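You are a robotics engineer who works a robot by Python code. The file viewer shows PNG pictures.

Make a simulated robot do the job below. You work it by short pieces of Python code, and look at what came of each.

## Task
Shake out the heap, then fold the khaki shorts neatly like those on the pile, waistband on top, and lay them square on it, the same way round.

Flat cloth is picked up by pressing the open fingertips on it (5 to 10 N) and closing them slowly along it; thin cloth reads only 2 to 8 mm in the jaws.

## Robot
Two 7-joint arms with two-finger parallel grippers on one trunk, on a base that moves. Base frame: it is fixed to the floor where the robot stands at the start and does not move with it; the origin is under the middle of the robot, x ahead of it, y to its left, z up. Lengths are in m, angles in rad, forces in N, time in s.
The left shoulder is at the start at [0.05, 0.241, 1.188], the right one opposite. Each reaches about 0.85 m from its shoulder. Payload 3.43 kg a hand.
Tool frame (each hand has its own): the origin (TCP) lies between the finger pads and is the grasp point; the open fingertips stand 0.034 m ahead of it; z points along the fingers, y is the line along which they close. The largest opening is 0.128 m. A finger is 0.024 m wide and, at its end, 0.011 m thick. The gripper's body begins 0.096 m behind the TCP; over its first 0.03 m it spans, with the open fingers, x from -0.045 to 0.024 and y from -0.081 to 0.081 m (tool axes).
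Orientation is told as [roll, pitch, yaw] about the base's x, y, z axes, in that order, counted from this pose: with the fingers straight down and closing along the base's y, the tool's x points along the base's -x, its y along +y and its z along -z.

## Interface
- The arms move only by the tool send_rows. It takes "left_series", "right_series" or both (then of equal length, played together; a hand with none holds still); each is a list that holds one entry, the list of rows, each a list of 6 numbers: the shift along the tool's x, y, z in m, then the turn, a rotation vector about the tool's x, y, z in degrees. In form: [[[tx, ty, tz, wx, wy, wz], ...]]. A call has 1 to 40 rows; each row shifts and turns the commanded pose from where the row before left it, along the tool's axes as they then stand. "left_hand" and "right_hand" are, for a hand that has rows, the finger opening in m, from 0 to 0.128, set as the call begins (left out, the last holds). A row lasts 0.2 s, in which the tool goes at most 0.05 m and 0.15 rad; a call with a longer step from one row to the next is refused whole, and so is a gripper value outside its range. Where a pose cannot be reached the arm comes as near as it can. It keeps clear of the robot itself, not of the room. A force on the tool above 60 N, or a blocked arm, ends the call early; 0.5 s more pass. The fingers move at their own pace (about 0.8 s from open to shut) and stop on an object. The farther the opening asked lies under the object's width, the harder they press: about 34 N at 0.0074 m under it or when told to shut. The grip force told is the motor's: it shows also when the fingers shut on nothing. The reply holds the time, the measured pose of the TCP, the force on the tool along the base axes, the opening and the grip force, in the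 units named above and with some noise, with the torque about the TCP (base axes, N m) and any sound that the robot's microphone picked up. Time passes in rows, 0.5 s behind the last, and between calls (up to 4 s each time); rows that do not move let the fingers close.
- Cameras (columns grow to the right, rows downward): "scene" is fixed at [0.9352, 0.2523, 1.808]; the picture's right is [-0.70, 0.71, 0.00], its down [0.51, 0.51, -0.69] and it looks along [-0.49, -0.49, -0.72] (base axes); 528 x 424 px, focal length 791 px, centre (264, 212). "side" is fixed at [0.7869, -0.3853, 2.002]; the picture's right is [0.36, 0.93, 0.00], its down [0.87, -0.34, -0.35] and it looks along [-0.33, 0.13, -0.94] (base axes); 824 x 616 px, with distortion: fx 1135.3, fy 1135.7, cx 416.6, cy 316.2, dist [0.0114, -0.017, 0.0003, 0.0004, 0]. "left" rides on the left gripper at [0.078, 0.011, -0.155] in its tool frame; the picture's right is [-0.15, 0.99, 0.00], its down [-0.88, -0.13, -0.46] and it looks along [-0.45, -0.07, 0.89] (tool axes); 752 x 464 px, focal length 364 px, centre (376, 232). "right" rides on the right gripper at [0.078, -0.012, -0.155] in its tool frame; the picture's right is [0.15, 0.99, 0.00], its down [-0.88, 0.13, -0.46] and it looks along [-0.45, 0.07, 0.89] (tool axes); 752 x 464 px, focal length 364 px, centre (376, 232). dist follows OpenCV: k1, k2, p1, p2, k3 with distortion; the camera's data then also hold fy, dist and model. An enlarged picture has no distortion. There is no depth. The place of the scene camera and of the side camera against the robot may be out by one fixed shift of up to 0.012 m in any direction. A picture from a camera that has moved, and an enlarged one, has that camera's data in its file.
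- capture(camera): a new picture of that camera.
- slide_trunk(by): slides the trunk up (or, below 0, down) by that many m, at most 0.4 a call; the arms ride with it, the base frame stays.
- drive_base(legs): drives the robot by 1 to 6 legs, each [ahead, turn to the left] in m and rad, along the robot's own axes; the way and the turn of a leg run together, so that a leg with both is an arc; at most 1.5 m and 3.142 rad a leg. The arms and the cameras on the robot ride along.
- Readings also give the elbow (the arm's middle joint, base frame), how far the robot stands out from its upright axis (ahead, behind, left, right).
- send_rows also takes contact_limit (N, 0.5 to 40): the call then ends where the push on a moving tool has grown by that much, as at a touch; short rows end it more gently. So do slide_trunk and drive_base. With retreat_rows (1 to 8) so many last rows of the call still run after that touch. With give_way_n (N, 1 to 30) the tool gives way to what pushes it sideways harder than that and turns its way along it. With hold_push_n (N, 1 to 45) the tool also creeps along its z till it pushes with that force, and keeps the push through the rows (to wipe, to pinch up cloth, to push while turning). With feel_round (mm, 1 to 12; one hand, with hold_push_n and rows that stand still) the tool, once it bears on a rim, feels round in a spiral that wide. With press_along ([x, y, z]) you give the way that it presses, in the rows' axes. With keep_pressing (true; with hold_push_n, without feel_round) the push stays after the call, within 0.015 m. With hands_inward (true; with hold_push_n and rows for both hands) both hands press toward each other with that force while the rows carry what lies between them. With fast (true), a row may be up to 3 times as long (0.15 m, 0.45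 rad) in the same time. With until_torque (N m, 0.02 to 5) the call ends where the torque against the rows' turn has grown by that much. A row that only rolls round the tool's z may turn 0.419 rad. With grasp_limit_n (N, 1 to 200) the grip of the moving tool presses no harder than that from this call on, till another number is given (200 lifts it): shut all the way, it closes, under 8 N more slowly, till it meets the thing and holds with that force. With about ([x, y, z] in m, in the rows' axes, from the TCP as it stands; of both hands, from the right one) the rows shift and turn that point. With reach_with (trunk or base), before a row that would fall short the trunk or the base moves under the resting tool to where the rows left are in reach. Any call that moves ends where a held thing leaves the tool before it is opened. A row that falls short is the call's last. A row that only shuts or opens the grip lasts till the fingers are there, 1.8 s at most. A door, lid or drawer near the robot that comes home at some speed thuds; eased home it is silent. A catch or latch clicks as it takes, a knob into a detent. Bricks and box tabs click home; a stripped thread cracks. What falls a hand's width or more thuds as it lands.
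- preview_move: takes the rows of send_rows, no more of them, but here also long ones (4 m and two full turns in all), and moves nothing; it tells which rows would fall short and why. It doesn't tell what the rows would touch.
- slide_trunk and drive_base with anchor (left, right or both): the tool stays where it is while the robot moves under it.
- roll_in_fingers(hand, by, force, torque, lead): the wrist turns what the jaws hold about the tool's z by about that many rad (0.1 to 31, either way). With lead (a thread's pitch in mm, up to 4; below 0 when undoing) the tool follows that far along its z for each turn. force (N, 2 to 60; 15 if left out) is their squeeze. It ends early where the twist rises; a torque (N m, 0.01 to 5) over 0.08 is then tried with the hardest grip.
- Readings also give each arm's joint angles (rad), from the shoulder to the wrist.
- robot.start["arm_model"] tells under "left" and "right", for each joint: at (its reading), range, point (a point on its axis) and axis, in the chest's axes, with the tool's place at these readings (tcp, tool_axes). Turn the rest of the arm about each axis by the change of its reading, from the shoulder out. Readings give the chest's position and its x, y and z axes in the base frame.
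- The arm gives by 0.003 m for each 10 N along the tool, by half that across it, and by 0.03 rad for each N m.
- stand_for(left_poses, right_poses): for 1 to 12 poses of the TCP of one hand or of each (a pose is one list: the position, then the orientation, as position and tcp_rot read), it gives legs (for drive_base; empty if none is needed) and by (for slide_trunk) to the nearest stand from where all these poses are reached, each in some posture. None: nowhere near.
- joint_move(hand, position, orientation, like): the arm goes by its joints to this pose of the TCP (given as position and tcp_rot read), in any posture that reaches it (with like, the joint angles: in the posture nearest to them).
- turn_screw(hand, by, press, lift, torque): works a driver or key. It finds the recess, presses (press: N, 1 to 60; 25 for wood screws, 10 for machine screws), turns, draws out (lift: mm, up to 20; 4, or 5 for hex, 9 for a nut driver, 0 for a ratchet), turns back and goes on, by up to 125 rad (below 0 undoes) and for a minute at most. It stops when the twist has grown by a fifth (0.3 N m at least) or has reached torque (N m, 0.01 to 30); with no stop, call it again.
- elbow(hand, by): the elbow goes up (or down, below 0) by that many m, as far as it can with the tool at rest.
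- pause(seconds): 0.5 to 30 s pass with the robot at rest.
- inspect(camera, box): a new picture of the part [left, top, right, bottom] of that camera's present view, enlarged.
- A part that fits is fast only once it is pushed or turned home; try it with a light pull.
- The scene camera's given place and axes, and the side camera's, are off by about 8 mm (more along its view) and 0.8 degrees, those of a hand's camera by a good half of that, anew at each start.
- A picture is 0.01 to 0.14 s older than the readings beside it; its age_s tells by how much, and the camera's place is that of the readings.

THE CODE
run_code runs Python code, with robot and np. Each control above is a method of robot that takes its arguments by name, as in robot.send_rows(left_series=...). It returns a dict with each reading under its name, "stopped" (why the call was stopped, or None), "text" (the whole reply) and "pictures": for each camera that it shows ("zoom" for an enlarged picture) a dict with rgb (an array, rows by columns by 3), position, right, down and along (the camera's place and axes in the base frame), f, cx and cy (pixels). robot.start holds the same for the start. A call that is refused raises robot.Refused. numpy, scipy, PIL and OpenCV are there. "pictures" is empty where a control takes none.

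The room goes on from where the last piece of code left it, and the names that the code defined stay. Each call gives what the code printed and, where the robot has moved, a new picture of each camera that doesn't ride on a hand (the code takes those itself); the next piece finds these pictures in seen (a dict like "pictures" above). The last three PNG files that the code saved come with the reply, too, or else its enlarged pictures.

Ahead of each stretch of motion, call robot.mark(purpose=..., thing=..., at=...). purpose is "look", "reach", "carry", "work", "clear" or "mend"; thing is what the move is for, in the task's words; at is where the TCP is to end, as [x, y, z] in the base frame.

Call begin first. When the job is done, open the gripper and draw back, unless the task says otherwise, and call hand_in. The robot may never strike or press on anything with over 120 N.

Request:
begin()

```text
The code runs in /workdir/runs/start0.
time: 0.0
left_position: [0.3006, -0.0509, 1.1134]
left_tcp_rot: [-0.002, 0.0, 0.0]
left_contact_force: [0.0, 0.0, 0.0]
left_torque: [0.0, 0.0, 0.0]
left_gripper_width: 0.1281
left_finger_force: 0.1
left_joint angles: [1.976, 0.079, -1.415, 1.772, -1.136, 1.662, -1.396]
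left_elbow: [0.334, 0.246, 1.313]
right_position: [0.2938, -0.3284, 1.1258]
right_tcp_rot: [0.0, 0.0, -0.002]
right_contact_force: [0.0, 0.0, 0.0]
right_torque: [0.0, 0.0, 0.0]
right_gripper_width: 0.1281
right_finger_force: 0.0
right_joint angles: [-0.04, 1.95, 0.529, 2.203, -0.977, 1.702, -2.358]
right_elbow: [0.072, -0.525, 1.311]
trunk travel left (down, up): [-0.359, 0.042]
robot x, y, heading: [-0.0002, -0.0021, -0.002]
stands out: [0.4, 0.28, 0.3, 0.6]
chest position: [-0.0, 0.0, 1.188]
chest axes: [[1.0, 0.0, 0.0], [0.0, 1.0, 0.0], [0.0, 0.0, 1.0]]
at 0 s; pictures: scene, side
```

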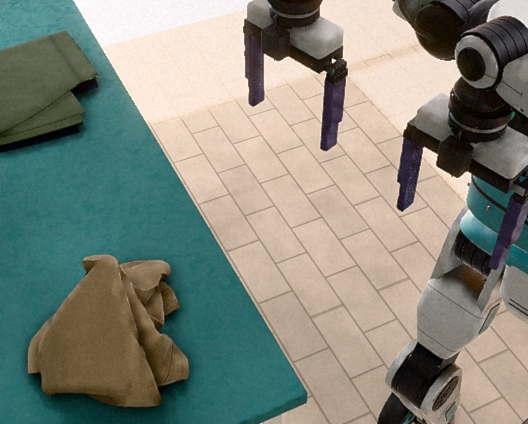

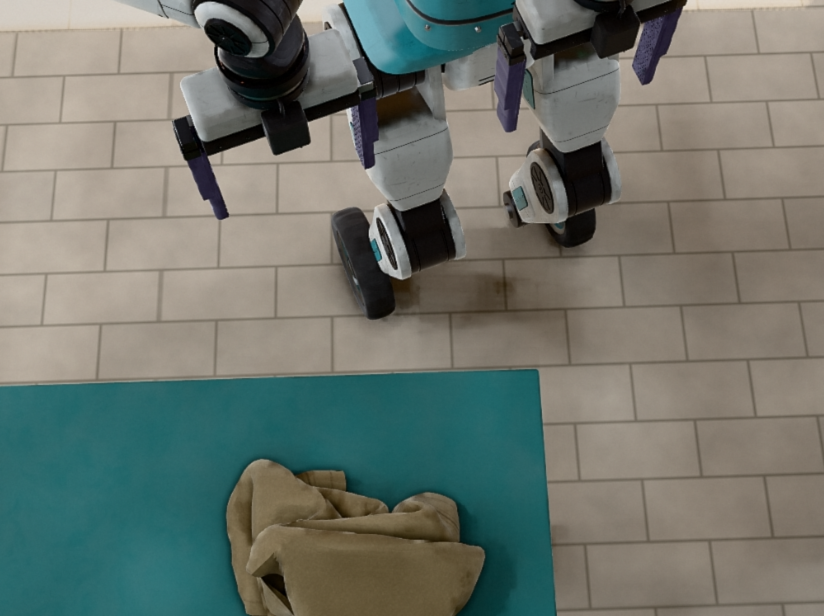

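```python
import numpy as np, cv2
from PIL import Image
print(robot.start.keys())
for k,v in robot.start['pictures'].items():
    print(k,{a:(b if a!='rgb' else b.shape) for a,b in v.items()})
print(robot.start['arm_model'])
L=robot.capture(camera='left'); R=robot.capture(camera='right')
print(L['text']); print(L['pictures'].keys())
Image.fromarray(L['pictures']['left']['rgb']).save('l.png')
Image.fromarray(R['pictures']['right']['rgb']).save('r.png')
z=robot.inspect(camera='scene',box=[0,0,160,170])
print({a:(b if a!='rgb' else b.shape) for a,b in z['pictures']['zoom'].items()})
Image.fromarray(z['pictures']['zoom']['rgb']).save('z.png')
```

```text
dict_keys(['stopped', 'text', 'time', 'left_position', 'left_tcp_rot', 'left_contact_force', 'left_torque', 'left_gripper_width', 'left_finger_force', 'left_joint angles', 'left_elbow', 'right_position', 'right_tcp_rot', 'right_contact_force', 'right_torque', 'right_gripper_width', 'right_finger_force', 'right_joint angles', 'right_elbow', 'trunk travel left (down, up)', 'robot x, y, heading', 'stands out', 'chest position', 'chest axes', 'pictures', 'arm_model'])
scene {'position': array([0.9352, 0.2523, 1.808 ]), 'right': array([-0.7036,  0.7106,  0.    ]), 'down': array([ 0.5132,  0.5081, -0.6917]), 'along': array([-0.4915, -0.4867, -0.7222]), 'f': 791.2, 'cx': 264.0, 'cy': 212.0, 'age_s': 0.108, 'rgb': (424, 528, 3)}
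right {'position': array([ 0.2157, -0.3393,  1.2803]), 'right': array([-0.1434,  0.9896,  0.001 ]), 'down': array([0.881 , 0.1273, 0.4557]), 'along': array([ 0.4508,  0.0662, -0.8901]), 'f': 364.1, 'cx': 376.0, 'cy': 232.0, 'age_s': 0.107, 'rgb': (464, 752, 3)}
left {'position': array([ 0.2225, -0.0394,  1.2687]), 'right': array([ 1.475e-01,  9.890e-01, -1.000e-04]), 'down': array([ 0.8808, -0.1313,  0.455 ]), 'along': array([ 0.45  , -0.0672, -0.8905]), 'f': 364.1, 'cx': 376.0, 'cy': 232.0, 'age_s': 0.112, 'rgb': (464, 752, 3)}
side {'position': array([ 0.7869, -0.3853,  2.002 ]), 'right': array([0.3638, 0.9315, 0.    ]), 'down': array([ 0.8716, -0.3404, -0.3528]), 'along': array([-0.3287,  0.1284, -0.9357]), 'f': 1135.3, 'cx': 416.6, 'cy': 316.2, 'fy': 1135.7, 'dist': array([ 0.0114, -0.017 ,  0.0003,  0.0004,  0.    ]), 'model': 'radial', 'age_s': 0.106, 'rgb': (616, 824, 3)}
{'left': {'at': [1.97606, 0.07906, -1.41459, 1.77081, -1.13534, 1.6619, -1.39679], 'range': [[-1.15192, 2.96706], [-0.40143, 2.56563], [-2.56563, 2.56563], [0.03491, 2.51327], [-2.86234, 2.86234], [-2.00713, 2.00713], [-3.00197, 3.00197]], 'point': [[0.05, 0.1768, 0.0], [0.05, 0.2412, 0.0], [0.1352, 0.2485, 0.0366], [0.3342, 0.246, 0.1253], [0.3357, 0.1494, 0.1426], [0.3007, -0.0506, 0.1614], [0.3006, -0.0507, 0.1064]], 'axis': [[0.0, -1.0, 0.0], [-0.3943, 0.0, 0.919], [-0.9161, -0.0791, -0.3931], [0.4008, -0.155, -0.9029], [0.1717, 0.9808, -0.0922], [0.985, -0.1725, -0.0002], [0.0004, 0.0011, 1.0]], 'slides': [False, False, False, False, False, False, False], 'tcp': [0.3006, -0.0509, -0.0746], 'tool_axes': [[-1.0, -0.0006, 0.0004], [-0.0006, 1.0, -0.0011], [-0.0004, -0.0011, -1.0]]}, 'right': {'at': [-0.04084, 1.94971, 0.52918, 2.20261, -0.97791, 1.70239, -2.35724], 'range': [[-1.15192, 2.96706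], [-0.40143, 2.56563], [-2.56563, 2.56563], [0.03491, 2.51327], [-2.86234, 2.86234], [-2.00713, 2.00713], [-3.00197, 3.00197]], 'point': [[0.05, -0.1767, 0.0], [0.05, -0.2411, 0.0], [0.0514, -0.3276, 0.0344], [0.0723, -0.5254, 0.1233], [0.1504, -0.4711, 0.147], [0.2937, -0.3284, 0.1738], [0.2938, -0.3284, 0.1188]], 'axis': [[0.0, -1.0, 0.0], [-0.9992, 0.0, 0.0408], [0.0151, -0.929, 0.3697], [-0.4717, 0.3194, 0.8219], [0.7026, 0.6994, 0.1314], [-0.7055, 0.7087, -0.0005], [0.0004, -0.0002, -1.0]], 'slides': [False, False, False, False, False, False, False], 'tcp': [0.2938, -0.3284, -0.0622], 'tool_axes': [[-1.0, 0.0013, -0.0004], [0.0013, 1.0, -0.0002], [0.0004, -0.0002, -1.0]]}}
taken
dict_keys(['left'])
{'position': array([0.9352, 0.2523, 1.808 ]), 'right': array([-0.7036,  0.7106,  0.    ]), 'down': array([ 0.5132,  0.5081, -0.6917]), 'along': array([-0.4915, -0.4867, -0.7222]), 'f': 1973.3, 'cx': 658.4, 'cy': 528.8, 'age_s': 0.108, 'rgb': (424, 528, 3)}
at 0 s; pictures: l.png, r.png, z.png
```

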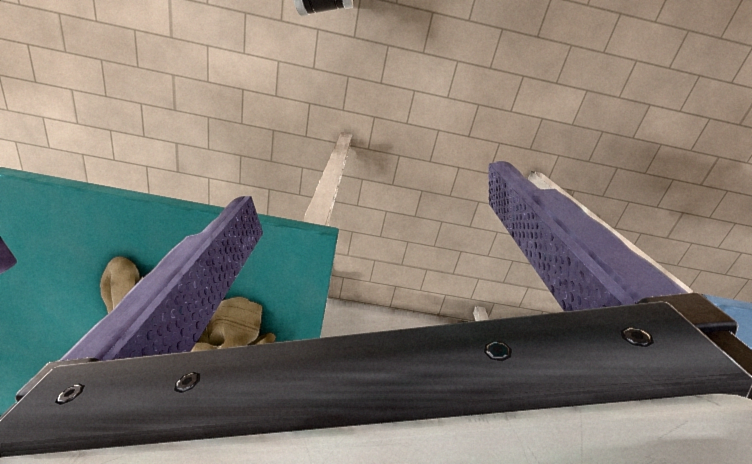

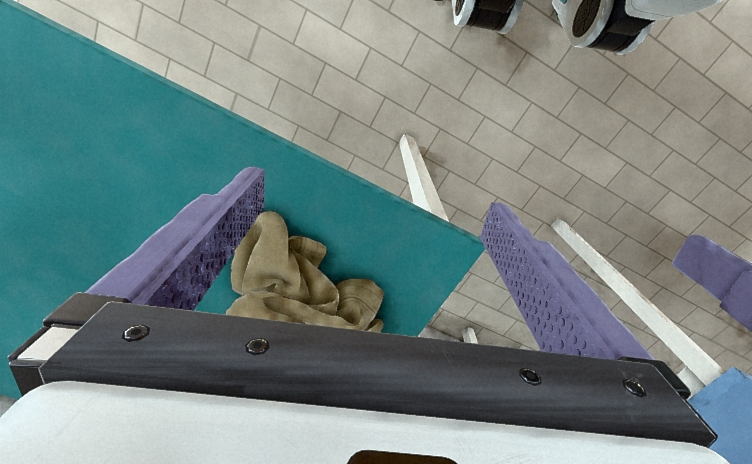

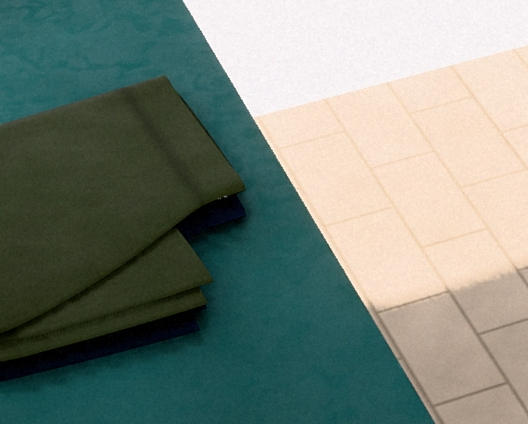

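```python
def ray(p,u,v):
    if 'dist' in p and p['dist'] is not None:
        K=np.array([[p['f'],0,p['cx']],[0,p.get('fy',p['f']),p['cy']],[0,0,1.]])
        x,y=cv2.undistortPoints(np.array([[[u,v]]],float),K,np.array(p['dist']))[0,0]
    else:
        x=(u-p['cx'])/p['f']; y=(v-p['cy'])/p['f']
    d=np.array(p['along'])+x*np.array(p['right'])+y*np.array(p['down'])
    return np.array(p['position']),d/np.linalg.norm(d)
def onz(p,u,v,z):
    o,d=ray(p,u,v); return o+d*(z-o[2])/d[2]
def tri(obs):
    A=np.zeros((3,3));b=np.zeros(3);rs=[]
    for p,u,v in obs:
        o,d=ray(p,u,v);M=np.eye(3)-np.outer(d,d);A+=M;b+=M@o;rs.append((o,M))
    X=np.linalg.solve(A,b)
    return X,[np.linalg.norm(M@(X-o)) for o,M in rs]
def proj(p,X):
    X=np.asarray(X,float)
    d=X-np.array(p['position'])
    z=d@np.array(p['along']);x=d@np.array(p['right'])/z;y=d@np.array(p['down'])/z
    if 'dist' in p and p['dist'] is not None:
        k1,k2,p1,p2,k3=p['dist'];r2=x*x+y*y;s=1+k1*r2+k2*r2*r2+k3*r2**3
        x,y=x*s+2*p1*x*y+p2*(r2+2*x*x),y*s+p1*(r2+2*y*y)+2*p2*x*y
    return np.stack([p['cx']+p['f']*x,p['cy']+p.get('fy',p['f'])*y],-1)
P0=robot.start['pictures']
sc,sd=P0['scene'],P0['side']
print(tri([(sc,306,393),(sd,538,370)]))
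print(tri([(sc,306,393),(sd,538,370),(P0['left'],338,229)]))
print(tri([(sd,538,370),(P0['left'],338,229)]))
def save(img,name,s=1):
    im=Image.fromarray(img)
    if s!=1: im=im.resize((int(im.width*s),int(im.height*s)),Image.LANCZOS)
    im.save(name)
z1=robot.inspect(camera='scene',box=[10,235,220,420])['pictures']['zoom']
z2=robot.inspect(camera='side',box=[210,420,510,616])['pictures']['zoom']
z3=robot.inspect(camera='scene',box=[0,20,110,160])['pictures']['zoom']
save(z1['rgb'],'a.png',2);save(z2['rgb'],'b.png',1.3);save(z3['rgb'],'c.png',2)
```

```text
(array([ 0.47611359, -0.12149619,  0.82018814]), [np.float64(0.002434013475113916), np.float64(0.0024340134751137986)])
(array([ 0.46120488, -0.12607459,  0.78838847]), [np.float64(0.006643266181355699), np.float64(0.014005179729652116), np.float64(0.009606458347067548)])
(array([ 0.46247147, -0.12283396,  0.77842219]), [np.float64(0.01095383723335263), np.float64(0.01095383723335262)])
at 0 s; pictures: a.png, b.png, c.png
```

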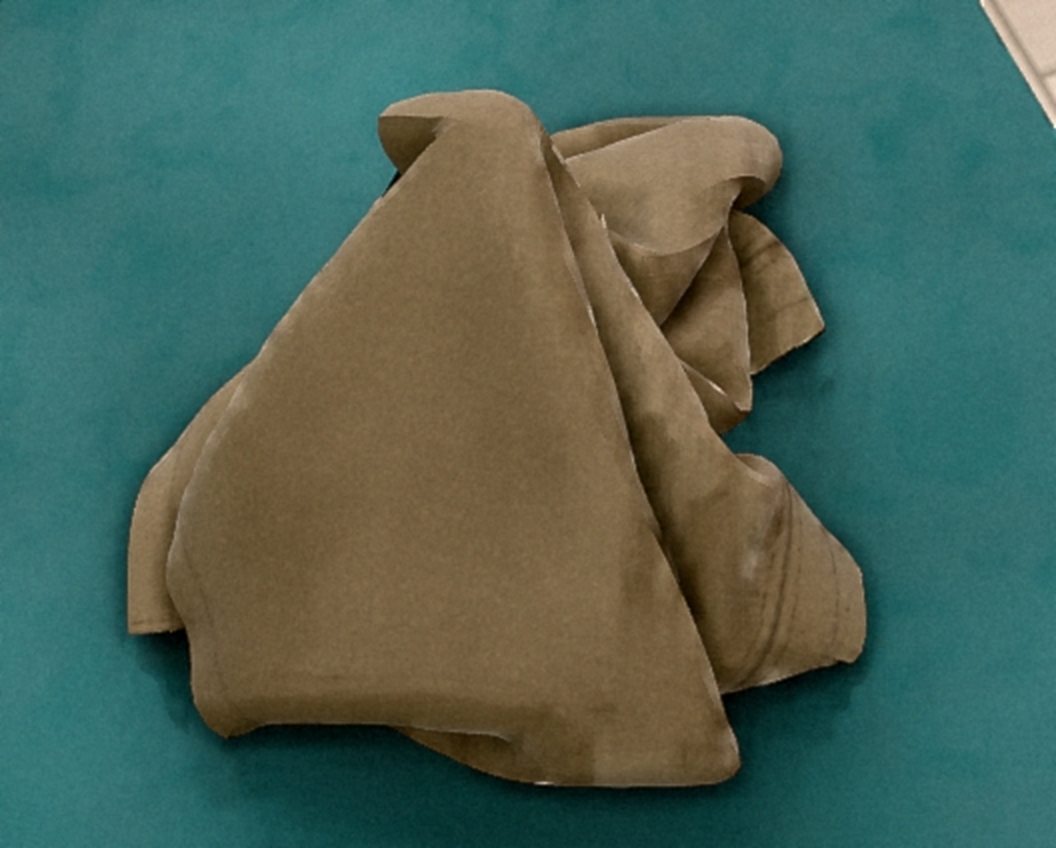

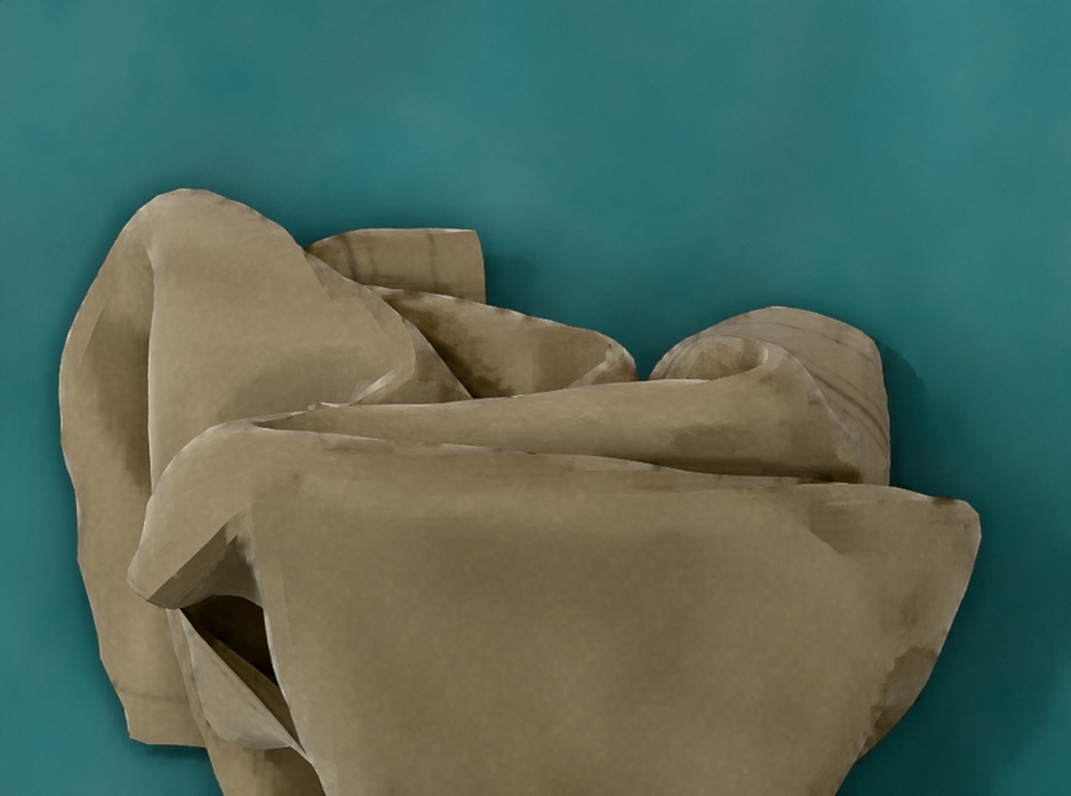

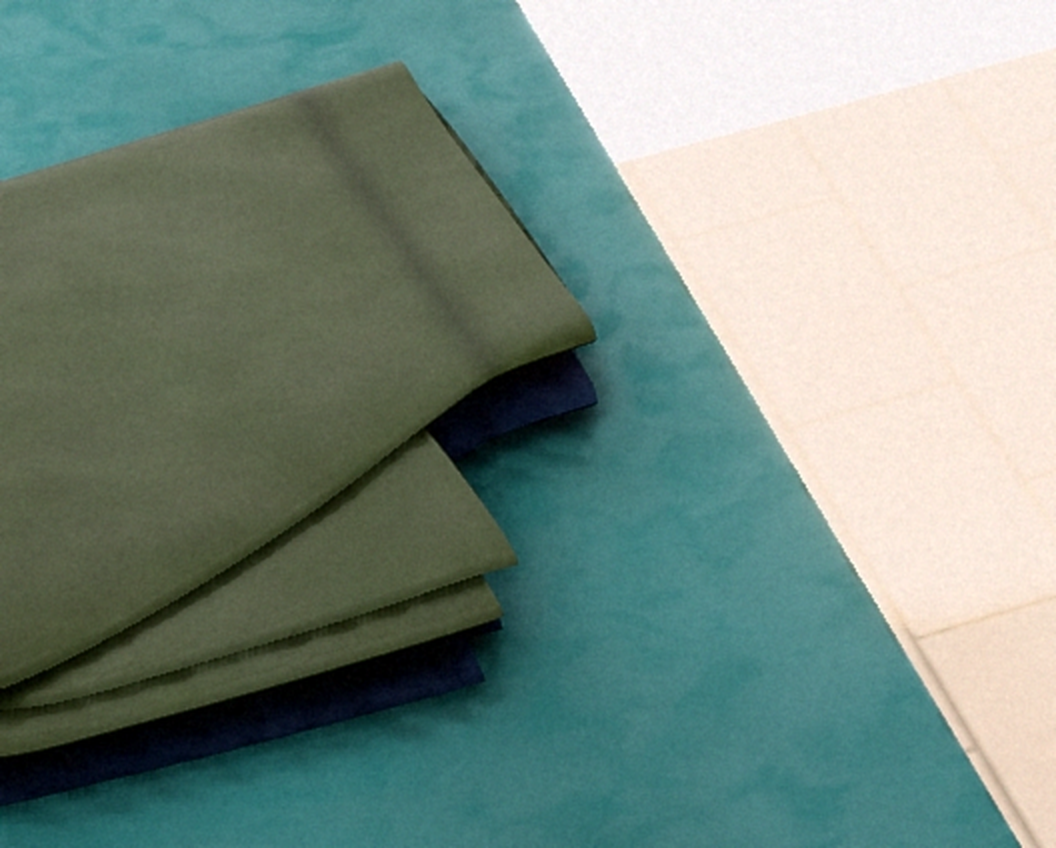

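```python
def ortho(p,z,x0=0.0,x1=1.2,y0=-1.3,y1=0.2,res=0.002,grid=True):
    xs=np.arange(x1,x0,-res);ys=np.arange(y1,y0,-res)
    X,Y=np.meshgrid(xs,ys,indexing='ij')
    P=np.stack([X,Y,np.full_like(X,z)],-1)
    uv=proj(p,P).astype(np.float32)
    im=cv2.remap(p['rgb'],uv[...,0]-0.5,uv[...,1]-0.5,cv2.INTER_LINEAR)
    im[((P-p['position'])@p['along'])<0.01]=0
    im=np.ascontiguousarray(im)
    if grid:
        for x in np.arange(np.ceil(x0*10)/10,x1,0.1):
            r=int(round((x1-x)/res));cv2.line(im,(0,r),(im.shape[1],r),(255,255,0),1);cv2.putText(im,'%.1f'%x,(2,r-2),0,0.4,(255,255,255),1)
        for y in np.arange(np.ceil(y0*10)/10,y1,0.1):
            c=int(round((y1-y)/res));cv2.line(im,(c,0),(c,im.shape[0]),(255,255,0),1);cv2.putText(im,'%.1f'%y,(c+2,12),0,0.4,(255,255,255),1)
    return im
ims=[ortho(P0[k],0.80,x0=0.0,x1=1.0) for k in ['scene','side','left','right']]
save(np.vstack([np.hstack(ims[:2]),np.hstack(ims[2:])]),'a.png')
for z in [0.76,0.78,0.80,0.82]:
    print(z,onz(sc,306,393,z),onz(sd,538,370,z),onz(P0['left'],338,229,z))
    print('  edge',onz(sc,73,0,z),onz(sd,0,386,z),onz(P0['right'],5,0,z),onz(P0['right'],480,243,z),onz(P0['left'],0,169,z))
```

```text
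0.76 [ 0.44544775 -0.14376886  0.76      ] [ 0.46279314 -0.10902612  0.76      ] [ 0.46560314 -0.13572973  0.76      ]
  edge [ 0.03888324 -1.29841374  0.76      ] [ 0.25680189 -0.68889372  0.76      ] [ 0.23135776 -0.78992447  0.76      ] [ 0.47491912 -0.12981855  0.76      ] [ 0.29875574 -0.59884793  0.76      ]
0.78 [ 0.45479416 -0.1362103   0.78      ] [ 0.46801225 -0.11347498  0.78      ] [ 0.45604532 -0.13194244  0.78      ]
  edge [ 0.05598852 -1.26881997  0.78      ] [ 0.26533809 -0.68400493  0.78      ] [ 0.23075589 -0.77260275  0.78      ] [ 0.4649549  -0.13787088  0.78      ] [ 0.29575768 -0.57685273  0.78      ]
0.8 [ 0.46414058 -0.12865173  0.8       ] [ 0.47323136 -0.11792383  0.8       ] [ 0.4464875  -0.12815515  0.8       ]
  edge [ 0.0730938 -1.2392262  0.8      ] [ 0.27387429 -0.67911615  0.8       ] [ 0.23015401 -0.75528103  0.8       ] [ 0.45499068 -0.14592321  0.8       ] [ 0.29275962 -0.55485753  0.8       ]
0.82 [ 0.473487   -0.12109316  0.82      ] [ 0.47845048 -0.12237269  0.82      ] [ 0.43692968 -0.12436786  0.82      ]
  edge [ 0.09019908 -1.20963242  0.82      ] [ 0.28241049 -0.67422736  0.82      ] [ 0.22955214 -0.73795932  0.82      ] [ 0.44502647 -0.15397555  0.82      ] [ 0.28976155 -0.53286233  0.82      ]
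at 0 s; pictures: a.png
```

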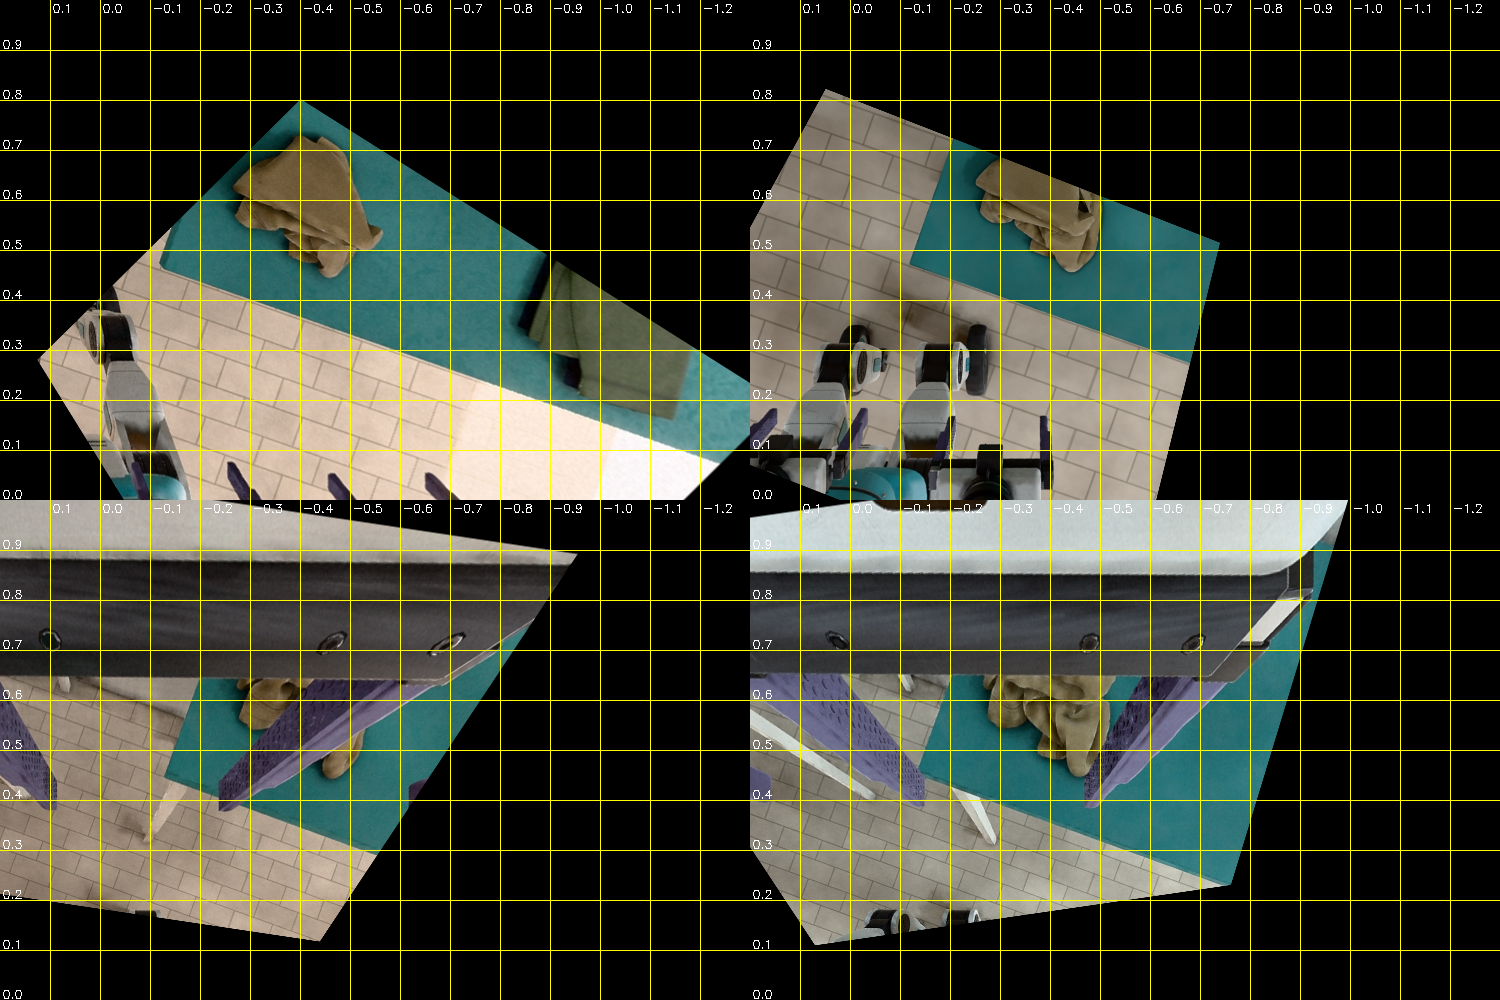

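```python
def enh(img,g=1.0):
    a=img.astype(np.float32); lo,hi=np.percentile(a,0.5),np.percentile(a,99.8)
    return (np.clip((a-lo)/(hi-lo),0,1)**g*255).astype(np.uint8)
def zoom(cam,box,n=1):
    zs=[robot.inspect(camera=cam,box=box)['pictures']['zoom'] for i in range(n)]
    z=dict(zs[0]); z['rgb']=np.mean([q['rgb'] for q in zs],0).astype(np.uint8); return z
za=zoom('side',[270,450,410,550],3); zb=zoom('side',[360,475,500,580],3); zc=zoom('side',[215,510,350,616],3)
zd=zoom('right',[215,200,395,335],3)
save(np.hstack([enh(za['rgb']),enh(zb['rgb'])]),'a.png'); save(enh(zc['rgb']),'b.png'); save(enh(zd['rgb']),'c.png',1.5)
for z in [0.1]:
    print(onz(sd,365,265,z),onz(sd,572,225,z),onz(P0['right'],487,10,z),onz(P0['right'],605,25,z))
print(onz(P0['right'],405,136,0),onz(P0['right'],556,222,0),onz(P0['left'],345,135,0),onz(P0['left'],533,175,0),onz(P0['left'],480,310,0))
```

```text
[-0.00825445 -0.17560458  0.1       ] [0.05555509 0.20828872 0.1       ] [ 0.08420751 -0.04588113  0.1       ] [0.07156061 0.2939698  0.1       ]
[ 0.47816825 -0.19804016  0.        ] [0.72052834 0.44400749 0.        ] [ 0.47679902 -0.18539928  0.        ] [0.71811186 0.4616198  0.        ] [1.31165382 0.26002084 0.        ]
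at 0 s; pictures: a.png, b.png, c.png
```

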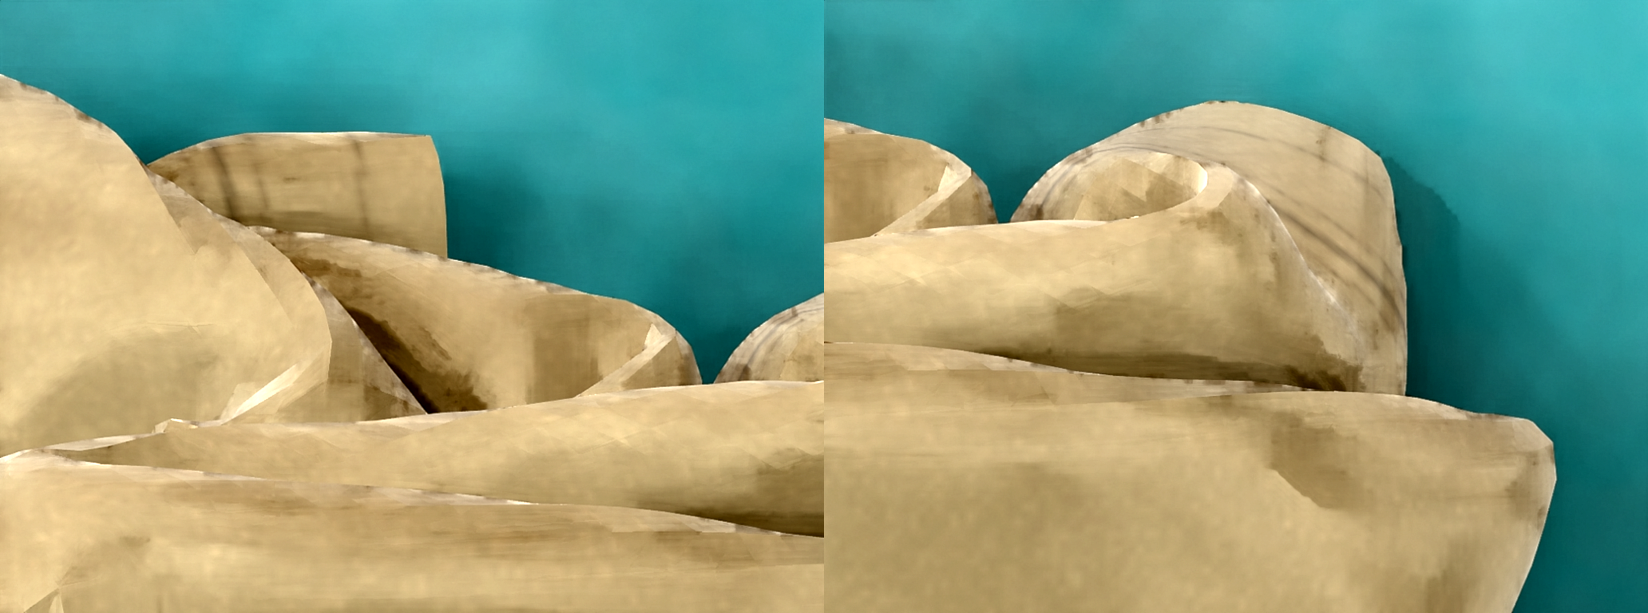

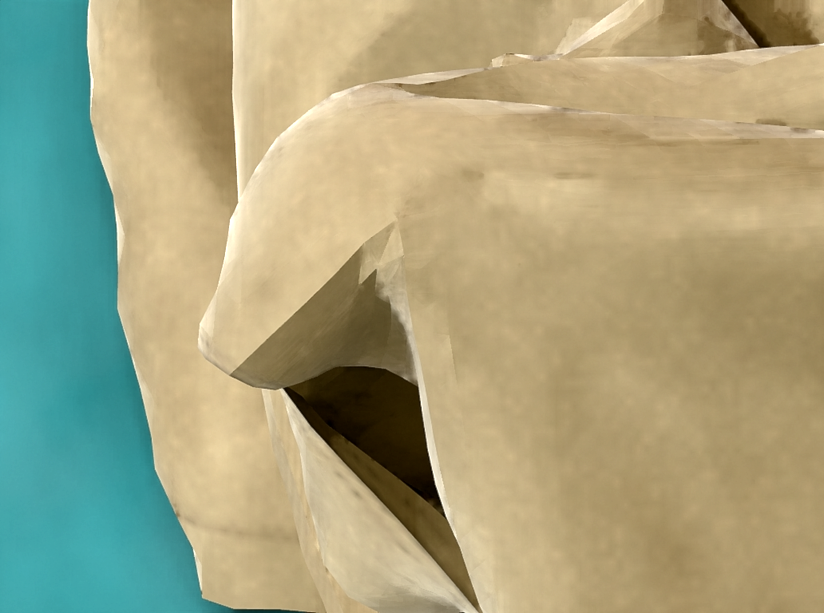

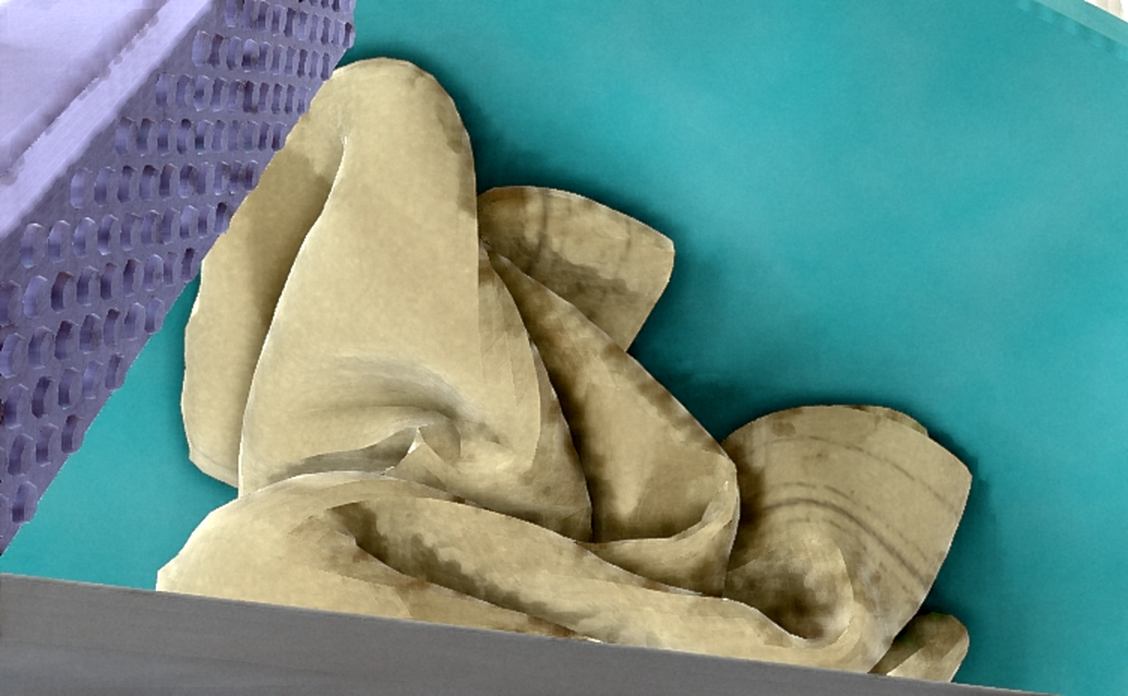

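```python
from scipy.spatial.transform import Rotation as Rot
TH=-0.340
C0=np.array([0.464,-0.128]); EV=np.array([np.cos(TH),np.sin(TH)]); EU=np.array([np.sin(TH),-np.cos(TH)])
def W(u,v,z): return np.r_[C0+u*EU+v*EV,z]
def T(X): X=np.asarray(X); return np.array([(X[:2]-C0)@EU,(X[:2]-C0)@EV,X[2]])
np.set_printoptions(precision=4,suppress=True,linewidth=150)
def unz(z,p,u,v):
    o,d=ray(z,u,v); return proj(p,o+d)
rt=P0['right']
# corner A and B in three views
A=[(z1,823/2,328/2),(za,432,135),(zd,672/1.5,243/1.5)]
B=[(z1,858/2,658/2),(zb,1380-824,152),(zd,970/1.5,472/1.5)]
for n,o in (('A',A),('B',B)):
    for sub in ([0,1],[0,2],[1,2],[0,1,2]):
        X,e=tri([o[i] for i in sub]); print(n,sub,X,T(X),np.round(e,4))
for z in (0.82,0.84):
    for nm,(u,v) in dict(wr=(400,62),wl=(596,338),leg1=(515,562),leg2=(500,615),crotch=(0,690),far=(0,180),band=(305,100),navyw=(596,403),navyleg=(484,680)).items():
        print(z,nm,T(onz(z3,u/2,v/2,z)))
print(T(np.r_[0,0,0.]),T(onz(P0['right'],405,136,0)),T(onz(P0['right'],556,222,0)),T(onz(P0['left'],480,310,0)),T(onz(P0['left'],330,298,0)))
```

```text
A [0, 1] [ 0.5061 -0.3583  0.8294] [0.2031 0.1165 0.8294] [0.0025 0.0025]
A [0, 2] [ 0.4925 -0.3741  0.8041] [0.2225 0.109  0.8041] [0.0005 0.0005]
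A [1, 2] [ 0.4993 -0.3667  0.7947] [0.2133 0.1129 0.7947] [0.0086 0.0086]
A [0, 1, 2] [ 0.4966 -0.368   0.8056] [0.2154 0.1108 0.8056] [0.0047 0.0113 0.0077]
B [0, 1] [ 0.5769 -0.2605  0.8169] [0.0872 0.1506 0.8169] [0.0016 0.0016]
B [0, 2] [ 0.5676 -0.2736  0.7939] [0.1027 0.1462 0.7939] [0.0016 0.0016]
B [1, 2] [ 0.5736 -0.2659  0.7876] [0.0935 0.1493 0.7876] [0.008 0.008]
B [0, 1, 2] [ 0.5706 -0.2679  0.7958] [0.0963 0.1472 0.7958] [0.0037 0.01   0.0075]
0.82 wr [1.0296 0.0577 0.82  ]
0.82 wl [0.8371 0.0442 0.82  ]
0.82 leg1 [0.7324 0.1046 0.82  ]
0.82 leg2 [0.7086 0.1168 0.82  ]
0.82 crotch [0.7416 0.2695 0.82  ]
0.82 far [1.0189 0.2065 0.82  ]
0.82 band [1.0207 0.0956 0.82  ]
0.82 navyw [0.8021 0.0553 0.82  ]
0.82 navyleg [0.6799 0.1307 0.82  ]
0.84 wr [0.9983 0.063  0.84  ]
0.84 wl [0.8097 0.0498 0.84  ]
0.84 leg1 [0.7072 0.1089 0.84  ]
0.84 leg2 [0.6838 0.1209 0.84  ]
0.84 crotch [0.7161 0.2705 0.84  ]
0.84 far [0.9878 0.2087 0.84  ]
0.84 band [0.9896 0.1001 0.84  ]
0.84 navyw [0.7754 0.0606 0.84  ]
0.84 navyleg [0.6557 0.1345 0.84  ]
[ 0.0341 -0.4801  0.    ] [0.0613 0.0367 0.    ] [-0.6248  0.0511  0.    ] [-0.6485  0.6697  0.    ] [0.0072 0.7307 0.    ]
at 0 s; pictures: none, as the robot has not moved
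```

```python
R0=np.diag([-1.,1,-1])
def rpy2R(r): return Rot.from_euler('xyz',r).as_matrix()@R0
def R2rpy(R): return Rot.from_matrix(R@R0.T).as_euler('xyz')
S=robot.start
def pose(h,s=None):
    s=s or S
    return np.array(s[h+'_position'],float),rpy2R(s[h+'_tcp_rot'])
AM=robot.start['arm_model']
def fk(h,q,allpts=False):
    m=AM[h];Rm=np.eye(3);t=np.zeros(3);pts=[]
    for i in range(7):
        a=np.array(m['axis'][i]);a/=np.linalg.norm(a);p=np.array(m['point'][i])
        pts.append(Rm@p+t)
        Ri=Rot.from_rotvec(a*(q[i]-m['at'][i])).as_matrix()
        t=t+Rm@(p-Ri@p);Rm=Rm@Ri
    P=Rm@np.array(m['tcp'])+t;Rt=Rm@np.array(m['tool_axes']).T
    return (P,Rt,np.array(pts)) if allpts else (P,Rt)
print(fk('left',AM['left']['at']))
print(tri([(sc,425,385),(sd,420,238)]))
zz=zoom('scene',[350,130,528,424]); zs=zoom('side',[290,0,640,330])
save(zz['rgb'],'a.png',2);save(zs['rgb'],'b.png',1.3)
im=sd['rgb'].copy(); im2=sc['rgb'].copy()
for z,c in ((0.8,(255,0,0)),(1.0,(0,255,0))):
  for r in (0.1,0.15,0.2):
    a=np.linspace(-1.6,1.6,60);P=np.c_[r*np.cos(a),r*np.sin(a),np.full(60,z)]
    cv2.polylines(im,[proj(sd,P).astype(np.int32)],False,c,1);cv2.polylines(im2,[proj(sc,P).astype(np.int32)],False,c,1)
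save(np.hstack([im[:424],im2]),'c.png')
```

```text
(array([ 0.3006, -0.0509, -0.0746]), array([[-1.    , -0.0006, -0.0004],
       [-0.0006,  1.    , -0.0011],
       [ 0.0004, -0.0011, -1.    ]]))
(array([ 0.1103, -0.1154,  0.4213]), [np.float64(0.0042052710536585255), np.float64(0.004205271053658751)])
at 0 s; pictures: a.png, b.png, c.png
```

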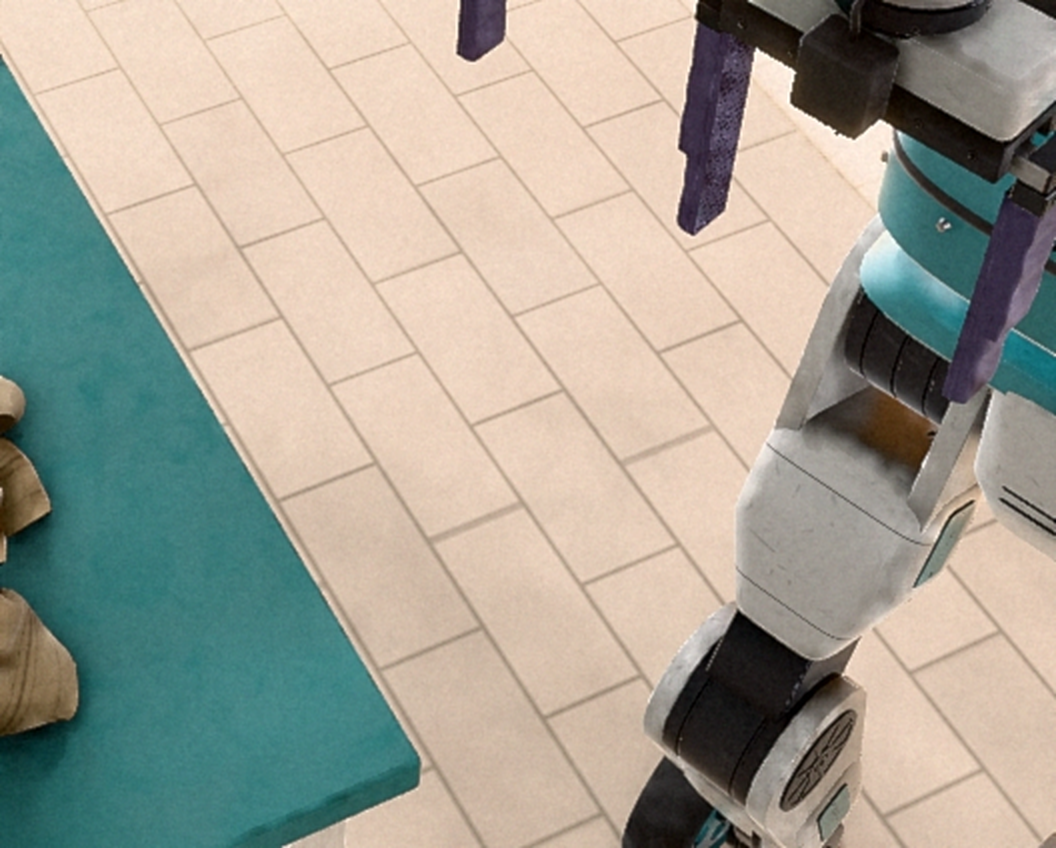

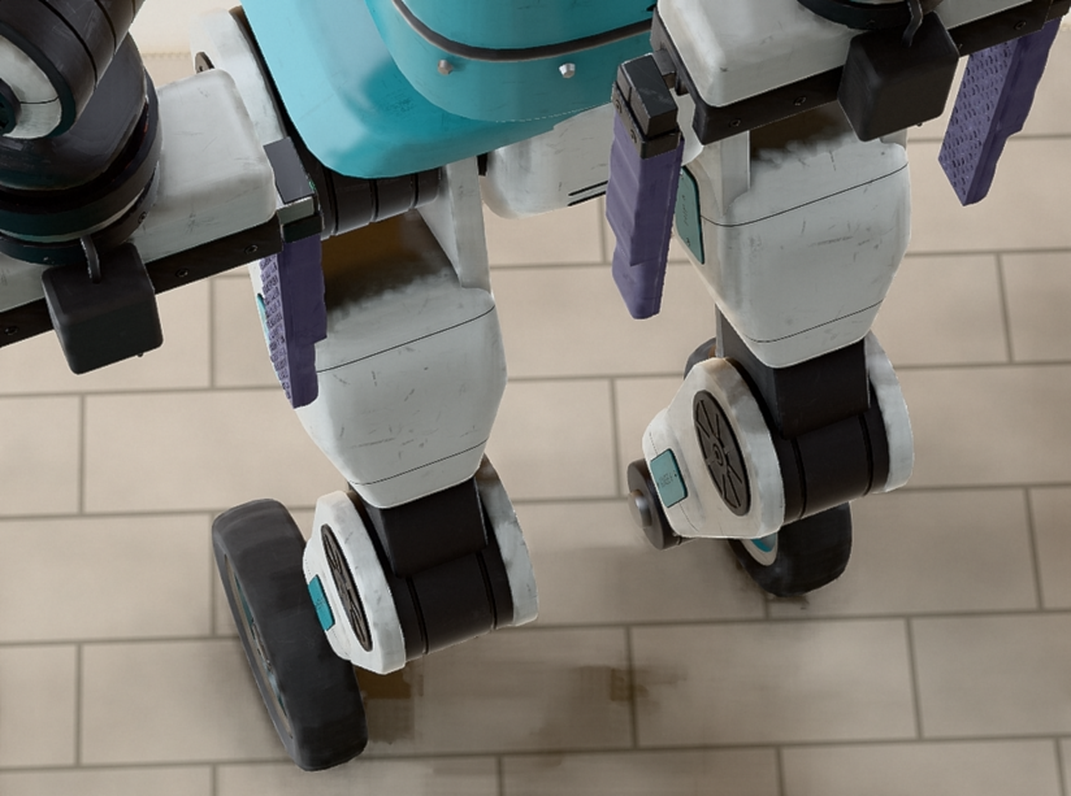

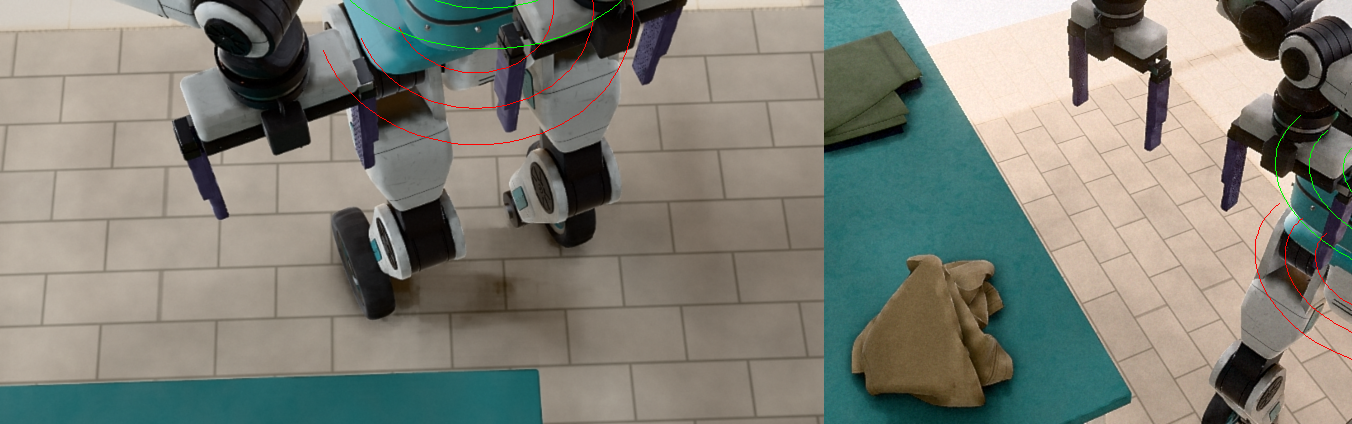

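```python
from scipy.spatial.transform import Slerp
def Rz(a): return Rot.from_euler('z',a,degrees=True).as_matrix()
def Ry(a): return Rot.from_euler('y',a,degrees=True).as_matrix()
def Rx(a): return Rot.from_euler('x',a,degrees=True).as_matrix()
def ori(yaw,fwd=0,left=0,head=0):
    # yaw about vertical, then fingers lean forward (+x) and to the left (+y); in a frame of heading head (deg)
    t=np.array([-0,0,0.]); d=np.array([np.tan(np.radians(fwd)),np.tan(np.radians(left)),-1.]); d/=np.linalg.norm(d)
    ax=np.cross([0,0,-1.],d); s=np.linalg.norm(ax)
    Rt=np.eye(3) if s<1e-9 else Rot.from_rotvec(ax/s*np.arctan2(s,-d[2])).as_matrix()
    return Rz(head)@Rt@Rz(yaw)@R0
def rows_from(p,R,poses):
    rows=[]
    for q,Q in poses:
        rows.append([float(x) for x in np.r_[R.T@(q-p),np.degrees(Rot.from_matrix(R.T@Q).as_rotvec())]]); p,R=q,Q
    return rows
def prev(L=None,Rr=None,s=None):
    kw={}
    if L: kw['left_series']=[rows_from(*pose('left',s),L)]
    if Rr: kw['right_series']=[rows_from(*pose('right',s),Rr)]
    try: return robot.preview_move(**kw)['text']
    except robot.Refused as e: return 'REFUSED '+str(e)
a=np.array
for ly in (0,180):
  for ry in (0,180):
    L=[(a([0.33,0.2,0.95]),ori(ly-90)),(a([0.40,0.19,1.25]),ori(ly-90)),(a([0.30,0.2,1.2]),ori(ly,0,-20)),(a([0.29,0,1.0]),ori(ly,0,-30)),(a([0.29,-0.28,0.85]),ori(ly,0,-45))]
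    Rr=[(a([0.3,-0.1,1.0]),ori(ry-179)),(a([0.40,-0.19,1.25]),ori(ry-90)),(a([0.67,0.15,1.2]),ori(ry,55,30)),(a([0.67,0,1.0]),ori(ry,40,15)),(a([0.67,-0.28,0.85]),ori(ry,25,0))]
    print(ly,ry,prev(L,Rr));print()
```

```text
0 0 left hand would fall short: row 1, 2, 3 (row 1: joint 7 at its end (1 is at the shoulder); short by 0.044 m and 0.244 rad; another posture of the arm reaches the last pose; with reach_with the robot looks for a place from which the rows are in reach)
right hand would fall short: row 3, 4, 5 (row 3: joint 2 at its end (1 is at the shoulder); short by 0.406 m and 1.676 rad; another posture of the arm reaches the last pose; with reach_with the robot looks for a place from which the rows are in reach)

0 180 left hand would fall short: row 1, 2, 3 (row 1: joint 7 at its end (1 is at the shoulder); short by 0.045 m and 0.227 rad; another posture of the arm reaches the last pose; with reach_with the robot looks for a place from which the rows are in reach)
right hand would fall short: row 2, 3, 4, 5 (row 2: joint 1, 6, 7 at its end (1 is at the shoulder); short by 0.076 m and 0.419 rad; another posture of the arm reaches the last pose; with reach_with the robot looks for a place from which the rows are in reach)

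180 0 right hand would fall short: row 3, 4, 5 (row 3: joint 2 at its end (1 is at the shoulder); short by 0.406 m and 1.676 rad; another posture of the arm reaches the last pose; with reach_with the robot looks for a place from which the rows are in reach)

180 180 right hand would fall short: row 2, 3, 4, 5 (row 2: joint 1, 6, 7 at its end (1 is at the shoulder); short by 0.076 m and 0.419 rad; another posture of the arm reaches the last pose; with reach_with the robot looks for a place from which the rows are in reach)
at 0 s; pictures: scene, side
```

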